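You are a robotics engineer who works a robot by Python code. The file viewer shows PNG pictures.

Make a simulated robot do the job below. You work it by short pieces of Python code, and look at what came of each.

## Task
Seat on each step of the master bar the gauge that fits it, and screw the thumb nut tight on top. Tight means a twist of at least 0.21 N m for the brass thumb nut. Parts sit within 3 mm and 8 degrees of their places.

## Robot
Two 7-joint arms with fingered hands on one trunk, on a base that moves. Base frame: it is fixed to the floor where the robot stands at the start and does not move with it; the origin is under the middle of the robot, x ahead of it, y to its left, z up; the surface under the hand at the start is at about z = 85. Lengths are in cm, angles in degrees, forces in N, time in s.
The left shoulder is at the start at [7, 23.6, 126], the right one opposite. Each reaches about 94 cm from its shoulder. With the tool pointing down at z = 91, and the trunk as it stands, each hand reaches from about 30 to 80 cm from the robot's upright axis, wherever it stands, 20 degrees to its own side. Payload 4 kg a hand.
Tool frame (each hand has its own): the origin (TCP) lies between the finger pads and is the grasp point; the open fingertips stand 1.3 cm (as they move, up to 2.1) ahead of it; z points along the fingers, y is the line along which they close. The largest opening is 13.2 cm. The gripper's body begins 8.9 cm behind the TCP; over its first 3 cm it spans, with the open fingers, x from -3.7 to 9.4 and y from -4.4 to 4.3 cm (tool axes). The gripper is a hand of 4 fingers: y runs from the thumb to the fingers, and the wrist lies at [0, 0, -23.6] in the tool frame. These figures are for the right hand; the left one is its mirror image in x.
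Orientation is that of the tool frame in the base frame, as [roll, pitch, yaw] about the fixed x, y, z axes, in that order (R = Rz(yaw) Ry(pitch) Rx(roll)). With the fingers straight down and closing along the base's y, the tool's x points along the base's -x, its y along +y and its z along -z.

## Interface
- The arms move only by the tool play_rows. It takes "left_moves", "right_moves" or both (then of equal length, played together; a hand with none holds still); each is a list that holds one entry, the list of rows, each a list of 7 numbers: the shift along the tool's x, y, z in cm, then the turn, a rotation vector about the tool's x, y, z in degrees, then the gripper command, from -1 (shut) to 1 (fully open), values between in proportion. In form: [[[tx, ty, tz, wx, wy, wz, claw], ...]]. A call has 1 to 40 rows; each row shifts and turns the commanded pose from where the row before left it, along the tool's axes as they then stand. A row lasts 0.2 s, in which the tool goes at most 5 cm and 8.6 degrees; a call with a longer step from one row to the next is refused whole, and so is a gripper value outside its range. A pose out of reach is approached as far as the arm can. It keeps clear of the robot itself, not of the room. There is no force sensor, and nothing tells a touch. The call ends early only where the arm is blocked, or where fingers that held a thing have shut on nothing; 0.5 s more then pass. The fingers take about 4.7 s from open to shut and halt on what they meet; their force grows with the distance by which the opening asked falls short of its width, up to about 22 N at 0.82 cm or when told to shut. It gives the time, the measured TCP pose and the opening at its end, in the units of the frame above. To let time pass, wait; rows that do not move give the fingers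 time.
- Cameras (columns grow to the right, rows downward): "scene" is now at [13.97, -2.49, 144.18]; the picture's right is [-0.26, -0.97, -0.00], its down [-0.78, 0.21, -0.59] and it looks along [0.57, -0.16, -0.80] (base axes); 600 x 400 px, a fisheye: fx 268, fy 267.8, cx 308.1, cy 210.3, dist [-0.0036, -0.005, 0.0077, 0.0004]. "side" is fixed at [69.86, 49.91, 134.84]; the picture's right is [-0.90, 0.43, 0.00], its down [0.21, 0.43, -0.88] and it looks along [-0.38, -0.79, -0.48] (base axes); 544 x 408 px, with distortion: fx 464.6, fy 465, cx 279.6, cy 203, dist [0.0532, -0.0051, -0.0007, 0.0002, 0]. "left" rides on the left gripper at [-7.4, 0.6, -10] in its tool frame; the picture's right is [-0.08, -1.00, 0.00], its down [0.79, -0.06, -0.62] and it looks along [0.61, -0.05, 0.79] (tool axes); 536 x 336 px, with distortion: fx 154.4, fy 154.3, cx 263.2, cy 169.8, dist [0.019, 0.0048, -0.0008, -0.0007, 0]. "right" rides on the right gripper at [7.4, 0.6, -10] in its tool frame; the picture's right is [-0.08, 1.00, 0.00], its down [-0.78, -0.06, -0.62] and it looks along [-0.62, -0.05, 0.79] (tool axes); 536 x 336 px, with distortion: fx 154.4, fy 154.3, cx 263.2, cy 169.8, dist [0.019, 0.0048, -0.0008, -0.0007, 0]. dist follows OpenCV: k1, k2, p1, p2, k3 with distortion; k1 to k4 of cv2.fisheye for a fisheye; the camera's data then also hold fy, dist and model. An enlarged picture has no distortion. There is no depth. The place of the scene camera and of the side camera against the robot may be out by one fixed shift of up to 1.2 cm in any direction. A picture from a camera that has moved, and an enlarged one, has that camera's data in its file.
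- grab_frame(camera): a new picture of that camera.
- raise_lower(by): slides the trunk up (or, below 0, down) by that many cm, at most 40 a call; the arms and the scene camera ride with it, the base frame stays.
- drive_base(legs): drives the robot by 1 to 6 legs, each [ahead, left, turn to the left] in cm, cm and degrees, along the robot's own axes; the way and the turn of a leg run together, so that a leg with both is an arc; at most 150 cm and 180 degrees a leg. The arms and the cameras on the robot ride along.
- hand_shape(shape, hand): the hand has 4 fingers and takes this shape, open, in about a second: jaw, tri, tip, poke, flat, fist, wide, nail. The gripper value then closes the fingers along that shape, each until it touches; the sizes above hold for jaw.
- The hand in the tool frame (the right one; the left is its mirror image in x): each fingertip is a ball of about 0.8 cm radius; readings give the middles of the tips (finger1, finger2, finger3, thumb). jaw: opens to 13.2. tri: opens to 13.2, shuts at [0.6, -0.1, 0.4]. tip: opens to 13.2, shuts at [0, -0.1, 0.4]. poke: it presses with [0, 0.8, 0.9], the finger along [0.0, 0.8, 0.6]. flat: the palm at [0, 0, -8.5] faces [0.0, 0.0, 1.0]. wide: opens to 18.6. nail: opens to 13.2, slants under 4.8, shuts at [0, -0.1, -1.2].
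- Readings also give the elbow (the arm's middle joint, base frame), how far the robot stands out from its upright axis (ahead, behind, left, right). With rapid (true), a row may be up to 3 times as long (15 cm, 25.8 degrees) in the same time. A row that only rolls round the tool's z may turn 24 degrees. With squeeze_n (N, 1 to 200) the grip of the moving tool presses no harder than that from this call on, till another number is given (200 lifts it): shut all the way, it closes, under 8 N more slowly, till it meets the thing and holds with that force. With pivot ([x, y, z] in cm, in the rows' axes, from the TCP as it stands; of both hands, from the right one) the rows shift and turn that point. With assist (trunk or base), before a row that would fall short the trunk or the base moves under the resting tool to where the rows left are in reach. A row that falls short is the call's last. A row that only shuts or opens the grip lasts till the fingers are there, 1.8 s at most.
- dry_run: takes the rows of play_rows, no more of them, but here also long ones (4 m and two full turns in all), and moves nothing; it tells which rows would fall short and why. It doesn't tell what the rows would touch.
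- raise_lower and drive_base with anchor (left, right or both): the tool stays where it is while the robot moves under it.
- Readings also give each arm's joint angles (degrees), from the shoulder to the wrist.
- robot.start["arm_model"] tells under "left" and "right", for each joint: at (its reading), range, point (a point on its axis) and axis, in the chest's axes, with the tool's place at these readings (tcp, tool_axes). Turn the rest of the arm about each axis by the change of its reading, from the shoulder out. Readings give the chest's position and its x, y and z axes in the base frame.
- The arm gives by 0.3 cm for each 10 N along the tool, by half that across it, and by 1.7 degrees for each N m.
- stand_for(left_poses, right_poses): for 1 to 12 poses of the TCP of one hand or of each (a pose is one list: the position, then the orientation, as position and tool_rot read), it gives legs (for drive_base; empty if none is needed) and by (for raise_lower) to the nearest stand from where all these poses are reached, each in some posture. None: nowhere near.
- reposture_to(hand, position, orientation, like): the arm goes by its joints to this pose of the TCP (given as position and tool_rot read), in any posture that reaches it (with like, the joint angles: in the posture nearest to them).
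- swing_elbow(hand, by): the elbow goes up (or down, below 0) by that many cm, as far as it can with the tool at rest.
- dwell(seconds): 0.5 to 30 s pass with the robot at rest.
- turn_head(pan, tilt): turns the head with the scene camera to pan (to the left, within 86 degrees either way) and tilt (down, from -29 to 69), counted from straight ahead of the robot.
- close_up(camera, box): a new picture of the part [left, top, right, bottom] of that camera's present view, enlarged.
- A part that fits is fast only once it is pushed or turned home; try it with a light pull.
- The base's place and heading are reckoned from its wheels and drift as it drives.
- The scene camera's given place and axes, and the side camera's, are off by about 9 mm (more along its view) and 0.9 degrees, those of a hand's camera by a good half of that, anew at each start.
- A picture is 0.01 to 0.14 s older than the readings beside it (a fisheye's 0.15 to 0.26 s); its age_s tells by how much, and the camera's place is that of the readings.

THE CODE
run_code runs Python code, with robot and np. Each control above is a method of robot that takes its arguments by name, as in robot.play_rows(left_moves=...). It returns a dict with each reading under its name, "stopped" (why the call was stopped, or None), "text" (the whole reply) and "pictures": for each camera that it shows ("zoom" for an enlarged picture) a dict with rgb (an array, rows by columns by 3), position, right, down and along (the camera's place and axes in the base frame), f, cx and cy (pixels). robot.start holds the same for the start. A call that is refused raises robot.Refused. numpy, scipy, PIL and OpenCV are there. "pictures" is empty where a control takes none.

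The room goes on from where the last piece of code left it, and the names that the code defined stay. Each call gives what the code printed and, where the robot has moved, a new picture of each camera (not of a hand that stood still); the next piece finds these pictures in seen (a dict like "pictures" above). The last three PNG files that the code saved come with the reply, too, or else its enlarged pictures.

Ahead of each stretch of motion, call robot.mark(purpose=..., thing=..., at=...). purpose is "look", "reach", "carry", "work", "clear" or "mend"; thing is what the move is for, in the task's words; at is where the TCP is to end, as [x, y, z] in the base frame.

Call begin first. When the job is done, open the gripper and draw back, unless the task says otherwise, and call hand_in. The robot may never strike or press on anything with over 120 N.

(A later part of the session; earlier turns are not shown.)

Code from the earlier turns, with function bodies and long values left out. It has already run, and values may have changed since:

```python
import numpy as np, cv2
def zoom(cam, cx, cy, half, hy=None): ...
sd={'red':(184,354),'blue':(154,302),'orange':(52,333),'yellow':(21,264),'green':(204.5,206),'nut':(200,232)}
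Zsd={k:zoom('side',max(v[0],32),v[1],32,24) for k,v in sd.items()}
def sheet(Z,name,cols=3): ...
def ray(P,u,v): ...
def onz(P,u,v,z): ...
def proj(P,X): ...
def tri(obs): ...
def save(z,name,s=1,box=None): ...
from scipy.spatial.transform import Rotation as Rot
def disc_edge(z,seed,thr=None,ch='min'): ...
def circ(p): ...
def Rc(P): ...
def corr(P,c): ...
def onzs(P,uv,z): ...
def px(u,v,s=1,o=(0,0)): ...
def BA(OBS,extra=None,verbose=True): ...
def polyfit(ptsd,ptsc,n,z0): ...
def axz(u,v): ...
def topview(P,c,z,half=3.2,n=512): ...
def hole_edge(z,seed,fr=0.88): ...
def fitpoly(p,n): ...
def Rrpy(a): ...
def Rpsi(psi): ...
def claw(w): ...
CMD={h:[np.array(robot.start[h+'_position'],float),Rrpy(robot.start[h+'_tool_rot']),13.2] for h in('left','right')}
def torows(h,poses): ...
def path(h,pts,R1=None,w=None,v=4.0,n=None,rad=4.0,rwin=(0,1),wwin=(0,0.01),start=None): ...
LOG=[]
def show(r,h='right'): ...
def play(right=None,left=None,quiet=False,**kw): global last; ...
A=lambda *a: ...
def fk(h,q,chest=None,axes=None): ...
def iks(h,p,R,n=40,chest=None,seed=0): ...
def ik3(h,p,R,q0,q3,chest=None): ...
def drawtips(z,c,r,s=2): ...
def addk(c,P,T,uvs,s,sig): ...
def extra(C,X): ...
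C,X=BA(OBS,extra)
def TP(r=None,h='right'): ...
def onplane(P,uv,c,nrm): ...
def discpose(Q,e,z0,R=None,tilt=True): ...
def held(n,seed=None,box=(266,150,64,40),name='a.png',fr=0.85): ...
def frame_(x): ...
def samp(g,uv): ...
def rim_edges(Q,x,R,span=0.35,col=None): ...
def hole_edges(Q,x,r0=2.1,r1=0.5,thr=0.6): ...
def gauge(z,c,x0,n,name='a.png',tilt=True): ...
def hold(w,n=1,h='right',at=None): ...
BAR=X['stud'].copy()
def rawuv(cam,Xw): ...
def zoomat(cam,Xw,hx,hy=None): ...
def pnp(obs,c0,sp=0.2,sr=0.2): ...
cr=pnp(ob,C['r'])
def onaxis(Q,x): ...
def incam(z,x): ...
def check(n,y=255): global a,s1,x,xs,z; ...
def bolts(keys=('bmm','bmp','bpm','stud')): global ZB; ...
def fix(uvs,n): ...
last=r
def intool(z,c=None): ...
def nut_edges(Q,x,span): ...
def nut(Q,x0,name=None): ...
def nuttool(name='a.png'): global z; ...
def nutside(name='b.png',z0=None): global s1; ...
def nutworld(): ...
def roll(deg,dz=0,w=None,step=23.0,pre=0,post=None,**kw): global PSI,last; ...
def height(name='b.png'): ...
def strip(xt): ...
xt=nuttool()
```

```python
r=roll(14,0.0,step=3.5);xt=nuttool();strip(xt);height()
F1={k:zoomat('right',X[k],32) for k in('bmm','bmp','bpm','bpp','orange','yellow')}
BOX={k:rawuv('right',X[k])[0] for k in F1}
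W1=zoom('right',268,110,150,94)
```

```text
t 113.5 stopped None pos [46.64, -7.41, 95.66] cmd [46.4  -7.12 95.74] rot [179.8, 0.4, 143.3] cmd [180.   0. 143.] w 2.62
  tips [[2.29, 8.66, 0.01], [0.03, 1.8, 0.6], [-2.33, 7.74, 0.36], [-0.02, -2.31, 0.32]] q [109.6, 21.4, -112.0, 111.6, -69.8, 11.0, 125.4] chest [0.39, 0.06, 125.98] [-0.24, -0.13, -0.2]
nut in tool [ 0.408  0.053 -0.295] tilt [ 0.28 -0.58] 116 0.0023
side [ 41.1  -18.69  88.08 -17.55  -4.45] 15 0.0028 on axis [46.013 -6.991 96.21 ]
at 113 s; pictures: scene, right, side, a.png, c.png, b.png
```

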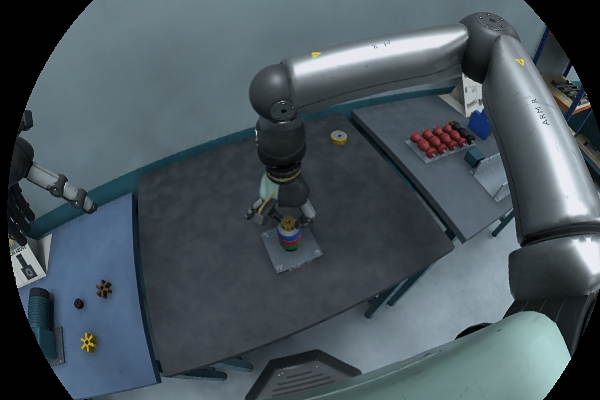

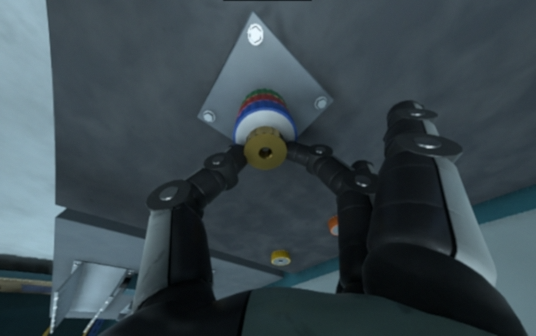

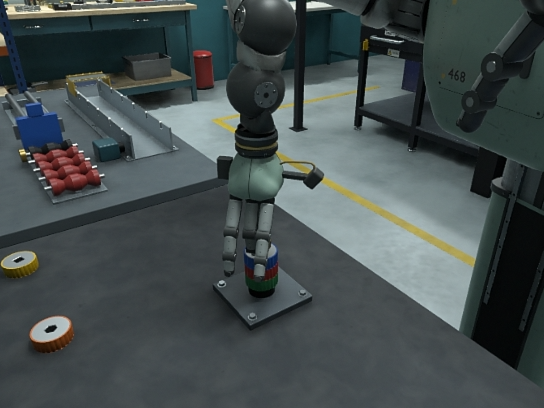

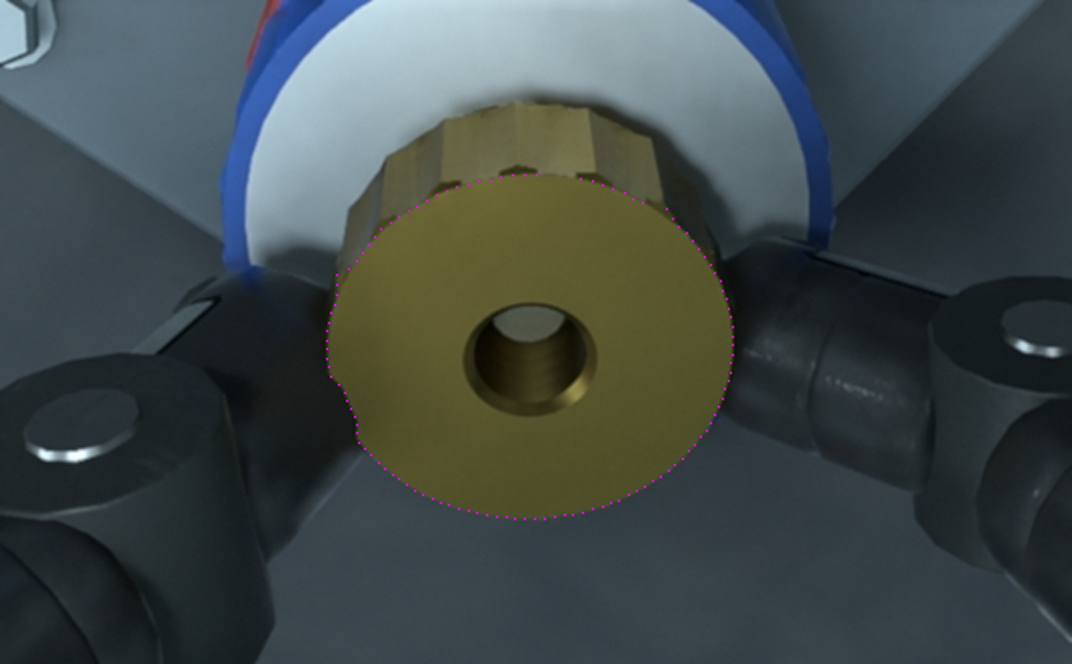

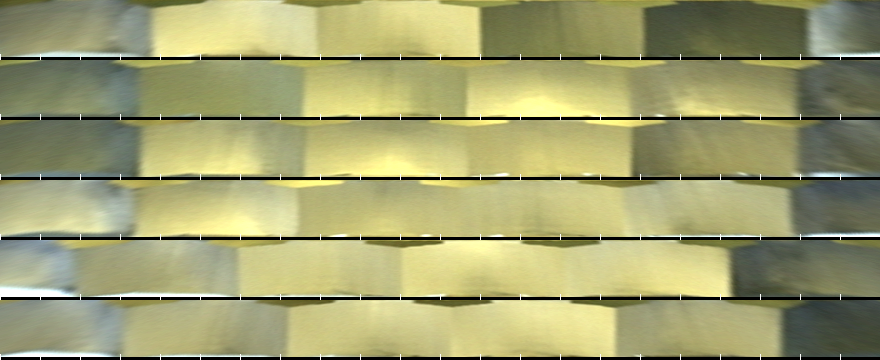

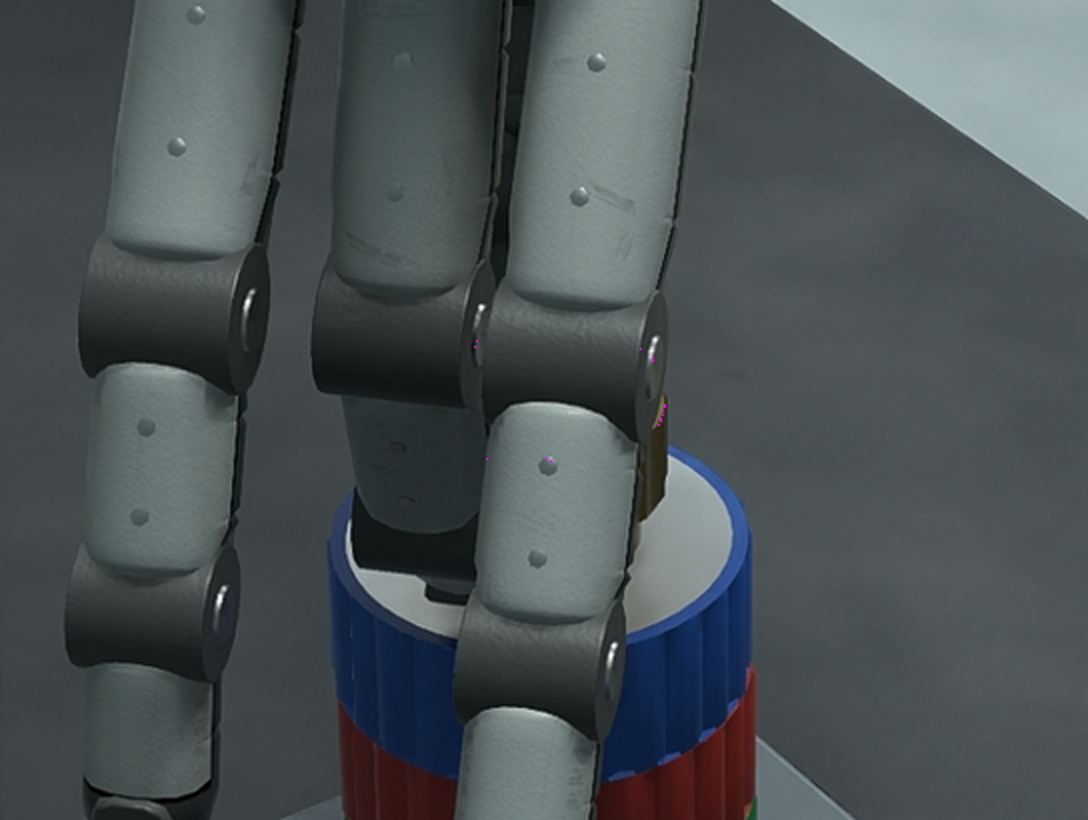

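```python
Lload=last
boxes={k:(float(np.clip(BOX[k][0],32,504)),float(np.clip(BOX[k][1],20,316)),32,20) for k in('bmm','bmp','bpm','yellow')}
F1={k:zoom('right',*b) for k,b in boxes.items()}
far={'a':(70,285,50,31),'b':(150,90,50,31)}
robot.mark(purpose='clear',thing='brass thumb nut',at=[46.4,-7.1,106.0])
r=play(hold(5.5,1))
F2={k:zoom('right',*b) for k,b in boxes.items()}
xt=nuttool();strip(xt)
sheet([F1[k] for k in boxes]+[F2[k] for k in boxes],'b.png',4)
```

```text
t 115.8 stopped None pos [46.51, -7.11, 95.66] cmd [46.4  -7.12 95.74] rot [-179.9, 0.0, 142.9] cmd [180.   0. 143.] w 5.48
  tips [[2.28, 10.27, -1.17], [0.02, 3.55, 0.56], [-2.32, 10.1, -1.05], [0.04, -3.8, 0.3]] q [110.3, 20.9, -113.0, 111.3, -68.8, 12.0, 125.9] chest [0.34, 0.07, 126.0] [-0.25, -0.12, -0.2]
nut in tool [ 0.159  0.005 -0.286] tilt [0.03 0.14] 114 0.0026
at 116 s; pictures: scene, right, side, a.png, c.png
```

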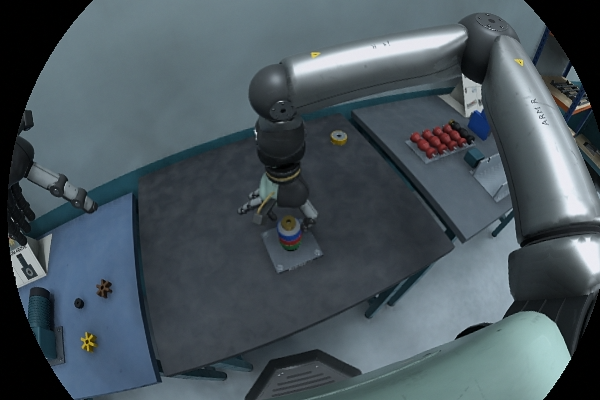

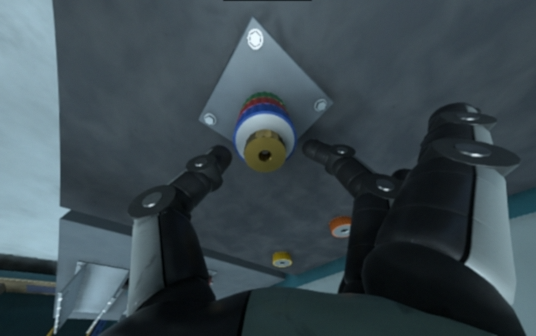

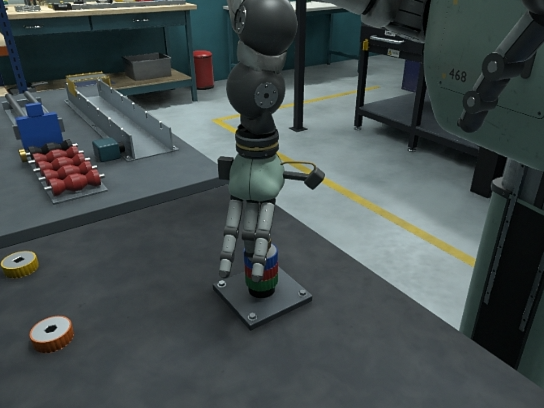

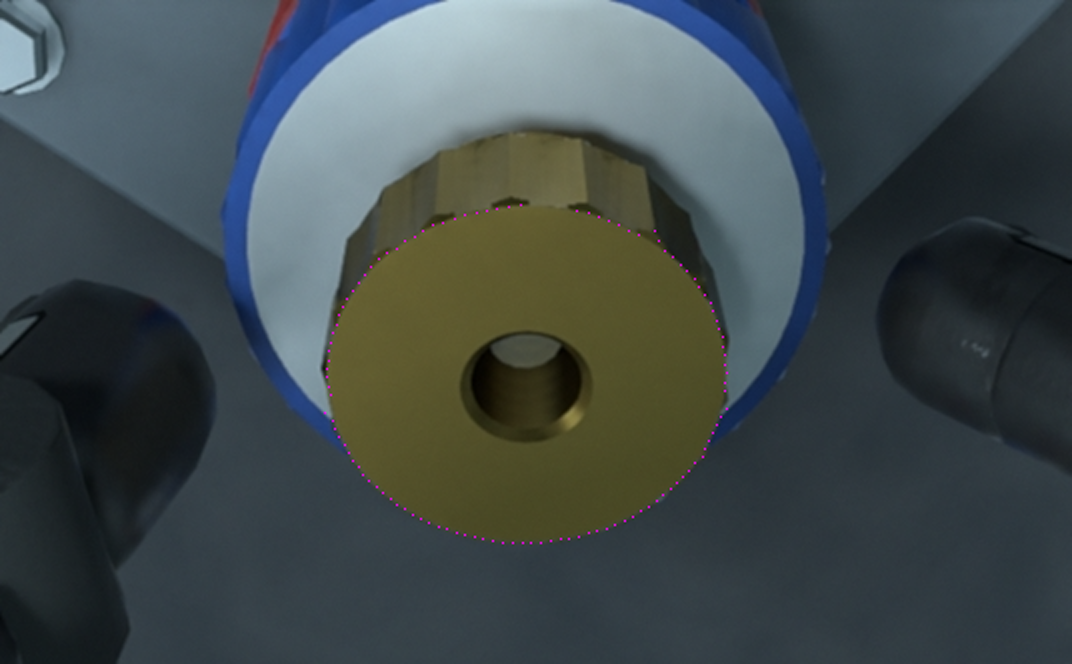

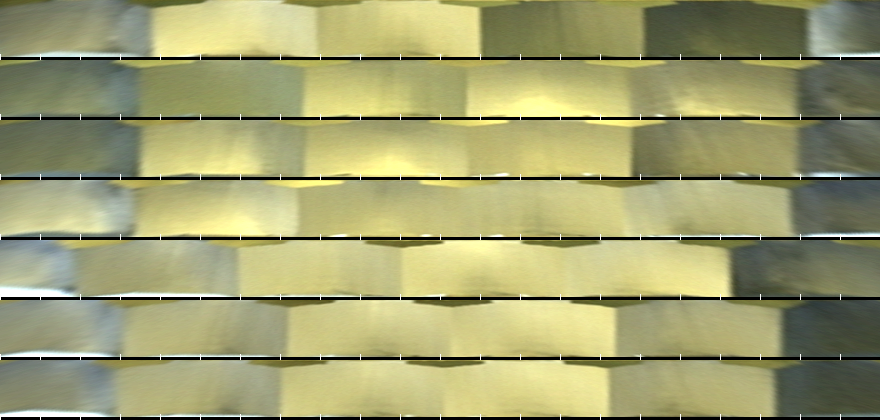

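```python
ob1=[];ob2=[]
for k in boxes:
    uv=proj(corr(F1[k],cr),X[k]);u,v=np.round(uv).astype(int);hw=50
    g1=F1[k]['rgb'].mean(2).astype(np.float32);g2=F2[k]['rgb'].mean(2).astype(np.float32)
    m=cv2.matchTemplate(g2,g1[v-hw:v+hw+1,u-hw:u+hw+1],cv2.TM_CCOEFF_NORMED);j,i=np.unravel_index(m.argmax(),m.shape)
    di=(m[j,i-1]-m[j,i+1])/2/(m[j,i-1]-2*m[j,i]+m[j,i+1]);dj=(m[j-1,i]-m[j+1,i])/2/(m[j-1,i]-2*m[j,i]+m[j+1,i])
    d=A(i+di+hw-u,j+dj+hw-v);print(k,d.round(2),m.max().round(3))
    ob2.append((F1[k],X[k],uv+d))
c2=pnp(ob2,cr,sp=2,sr=3)
Q1,Q2=corr(F1['bmm'],cr),corr(F1['bmm'],c2)
rv=Rot.from_matrix(Rc(Q2)@Rc(Q1).T).as_rotvec(degrees=True);print('spring back',rv.round(2),(Q2['position']-Q1['position']).round(2),'twist',abs(rv[2])/1.7)
```

```text
bmm [ 8.2  23.57] 0.965
bmp [-1.5  39.28] 0.966
bpm [-3.72 23.32] 0.992
yellow [11.4  13.68] 0.989
pnp [ 1.   -0.45 -0.04 -0.17 -2.54 -1.35] [-0.7 -0.2 -4.5  0.9  6.9 -0.9 -1.7  0.2]
spring back [-2.23  1.74 -0.54] [ 0.37  1.   -0.24] twist 0.3147986639602425
at 116 s; pictures: none, as the robot has not moved
```

```python
Q1=corr(F1['bpm'],cr);Xn=onzs(Q1,proj(Q1,X['bpm']),96.0)[0];print(Xn)
ob3=[ob2[0],ob2[1],(F1['bpm'],Xn,ob2[2][2]),ob2[3]]
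c2=pnp(ob3,cr,sp=2,sr=3)
Q1,Q2=corr(F1['bmm'],cr),corr(F1['bmm'],c2)
rv=Rot.from_matrix(Rc(Q2)@Rc(Q1).T).as_rotvec(degrees=True);print('spring back',rv.round(2),(Q2['position']-Q1['position']).round(2),'twist',abs(rv[2])/1.7)
for L in LOG[-7:]: print(L['right_tool_rot'],L['right_joint angles'])
```

```text
[46.80155332 -7.20181532 96.        ]
pnp [ 0.15 -0.12 -0.14  0.4  -0.58  0.15] [ 0.2  0.4 -0.1 -0.2 -0.1 -0.1 -0.1 -0. ]
spring back [-0.    0.54 -0.47] [-0.04  0.23  0.04] twist 0.2786399922731385
[-179.9, -0.2, 67.0] [124.1, 13.4, -131.1, 113.7, -48.4, 18.5, -152.1]
[179.9, 0.1, -63.1] [113.0, 19.9, -116.5, 112.3, -65.1, 13.4, -26.8]
[179.8, 0.0, -113.0] [109.8, 21.2, -112.3, 111.8, -69.3, 11.7, 22.1]
[-179.8, 0.0, -157.9] [109.1, 21.1, -111.4, 111.6, -70.5, 11.1, 67.0]
[-179.9, -0.2, 157.1] [108.6, 21.5, -110.7, 111.0, -71.1, 11.4, 111.2]
[179.8, 0.4, 143.3] [109.6, 21.4, -112.0, 111.6, -69.8, 11.0, 125.4]
[-179.9, 0.0, 142.9] [110.3, 20.9, -113.0, 111.3, -68.8, 12.0, 125.9]
at 116 s; pictures: none, as the robot has not moved
```

```python
q=A(*last['right_joint angles'])
p0_,R0_,_=fk('right',q);J=[]
for i in range(7):
    dq=np.zeros(7);dq[i]=0.01;p1,R1,_=fk('right',q+dq);J.append(np.r_[(p1-p0_),(R1*R0_.inv()).as_rotvec(degrees=True)]/0.01)
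J=np.array(J).T;print(J.round(2))
dR=Rot.from_rotvec(np.radians(rv));pt=A(*Lload['right_position'])
dp=Q2['position']+dR.apply(pt-Q1['position'])-pt;print('tcp shift',dp.round(3))
print('wrist only',np.linalg.solve(J[3:,4:],rv).round(2))
for w in([1,1,1,1,1,1,1],[1,1,1,1,3,3,10],[1,1,2,2,5,5,10]):
    W=np.diag(w);print((W@np.linalg.pinv(J@W)@np.r_[dp,rv]).round(2))
```

```text
[[ 0.52  0.27  0.09 -0.67  0.01 -0.41  0.  ]
 [ 0.   -0.46  0.68 -0.02  0.54  0.01  0.  ]
 [ 0.69  0.1   0.49 -0.13  0.   -0.    0.  ]
 [ 0.    0.35  0.88 -0.19  0.98  0.02  0.  ]
 [-1.    0.   -0.36  0.36 -0.02  1.    0.  ]
 [ 0.   -0.94  0.32  0.91  0.21  0.   -1.  ]]
tcp shift [-0.166  0.187 -0.006]
wrist only [-0.02  0.54  0.47]
[-0.15 -0.28  0.17 -0.31 -0.12  0.57  0.49]
[-0.05 -0.32  0.04 -0.29 -0.    0.61  0.52]
[-0.08 -0.31  0.09 -0.3  -0.04  0.6   0.51]
at 116 s; pictures: none, as the robot has not moved
```

```python
p=CMD['right'][0]
robot.mark(purpose='clear',thing='brass thumb nut',at=[47,-20,107])
pr=path('right',[[p[0],p[1],104],[47,-20,107]],Rpsi(-5),w=13.2,v=2.2,rad=4,rwin=(0.2,1))
d=robot.dry_run(right_moves=[torows('right',pr)])['text'];print(d[:200])
if d.startswith('every'):
    r=play(pr)
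    xs=nutside(None,96.0)
    s=zoom('side',262,264,52,39);save(s,'a.png',2)
    save(zoomat('scene',BAR-A(0,0,3),20),'b.png')
    for k,n in(('orange',6),('yellow',4)):
        v=sd[k];gauge(zoom('side',max(v[0],32),v[1],32,24),'sd',X[k],n,None);gauge(Zsd[k],'sd',X[k],n,None)
```

```text
every row is in reach
right fingertips at the last pose, as now bent (base frame): [[45.7, -9.5, 108.2], [47.4, -16.5, 106.5], [50.3, -10.1, 108.1], [46.8, -23.7, 106.7]]
t 119.0 stopped None pos [47.06, -20.0, 106.92] cmd [ 47. -20. 107.] rot [-179.7, -0.3, 174.8] cmd [180.   0. 175.] w 13.19
  tips [[2.28, 10.27, -1.17], [-0.02, 7.35, 0.53], [-2.32, 10.1, -1.05], [0.01, -7.5, 0.44]] q [130.3, 38.6, -119.8, 116.9, -73.8, 26.1, 78.9] chest [0.36, 0.0, 125.99] [-0.25, -0.12, -0.2]
side [46.45 -6.74 96.26 -0.03  0.03] 120 0.0024 on axis [46.296 -7.11  96.002]
disc [ 77.47 -11.05  87.05  -0.07   0.07] 120 0.0013 in tool [-29.58  11.77  19.65]
hole (array([ 77.476, -11.051,   1.594,  51.691]), np.float64(0.014))
disc [ 77.47 -11.05  87.05  -0.06   0.07] 120 0.0013 in tool [-29.58  11.78  19.65]
hole (array([ 77.475, -11.049,   1.594,  51.643]), np.float64(0.014))
disc [ 81.86 -31.84  87.09  -0.     0.01] 120 0.0019 in tool [-35.83  -8.54  19.69]
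hole (array([ 81.849, -31.849,   1.524,  75.948]), np.float64(0.009))
disc [ 81.86 -31.84  87.09  -0.01   0.01] 120 0.0019 in tool [-35.83  -8.54  19.69]
hole (array([ 81.85 , -31.849,   1.525,  76.03 ]), np.float64(0.009))
at 119 s; pictures: scene, right, side, a.png, b.png
```

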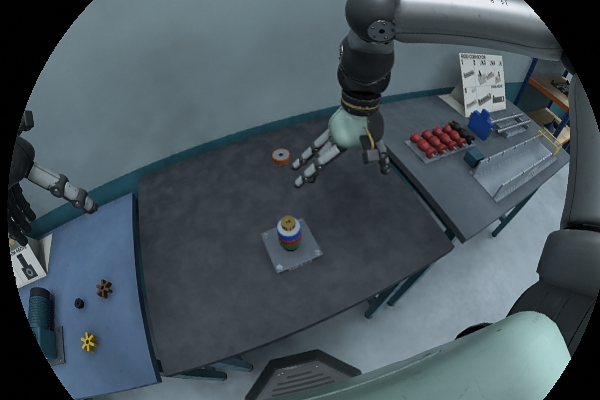

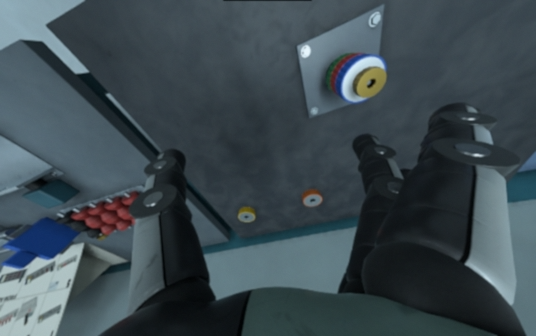

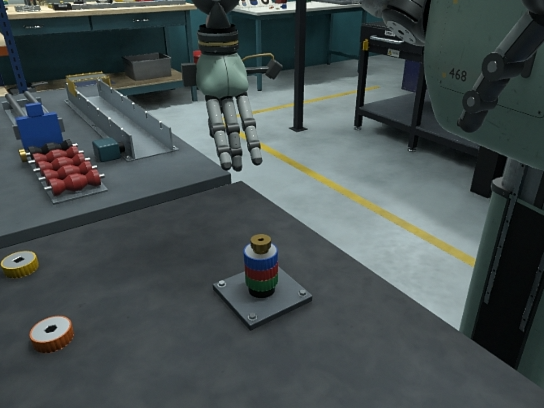

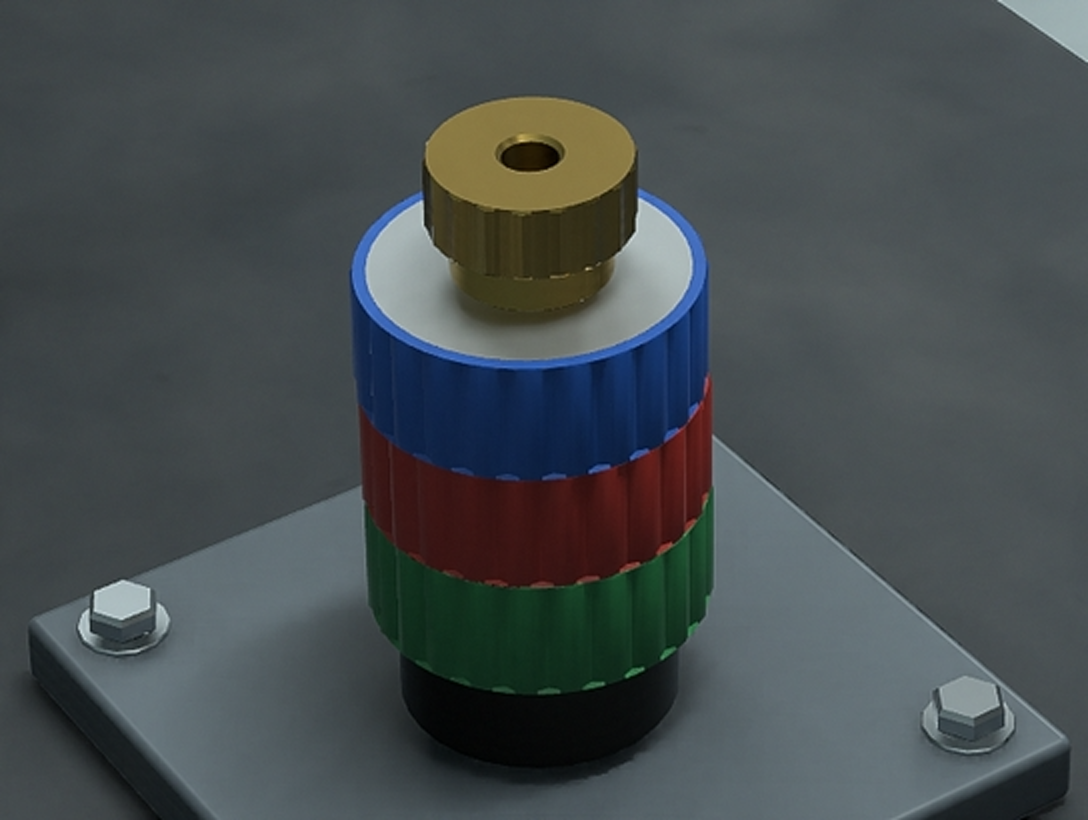

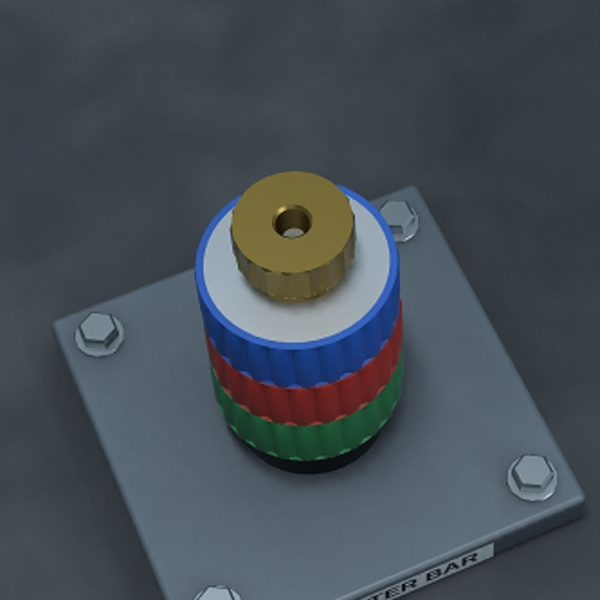

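Request:
hand_in()

```text
Handed in.
```

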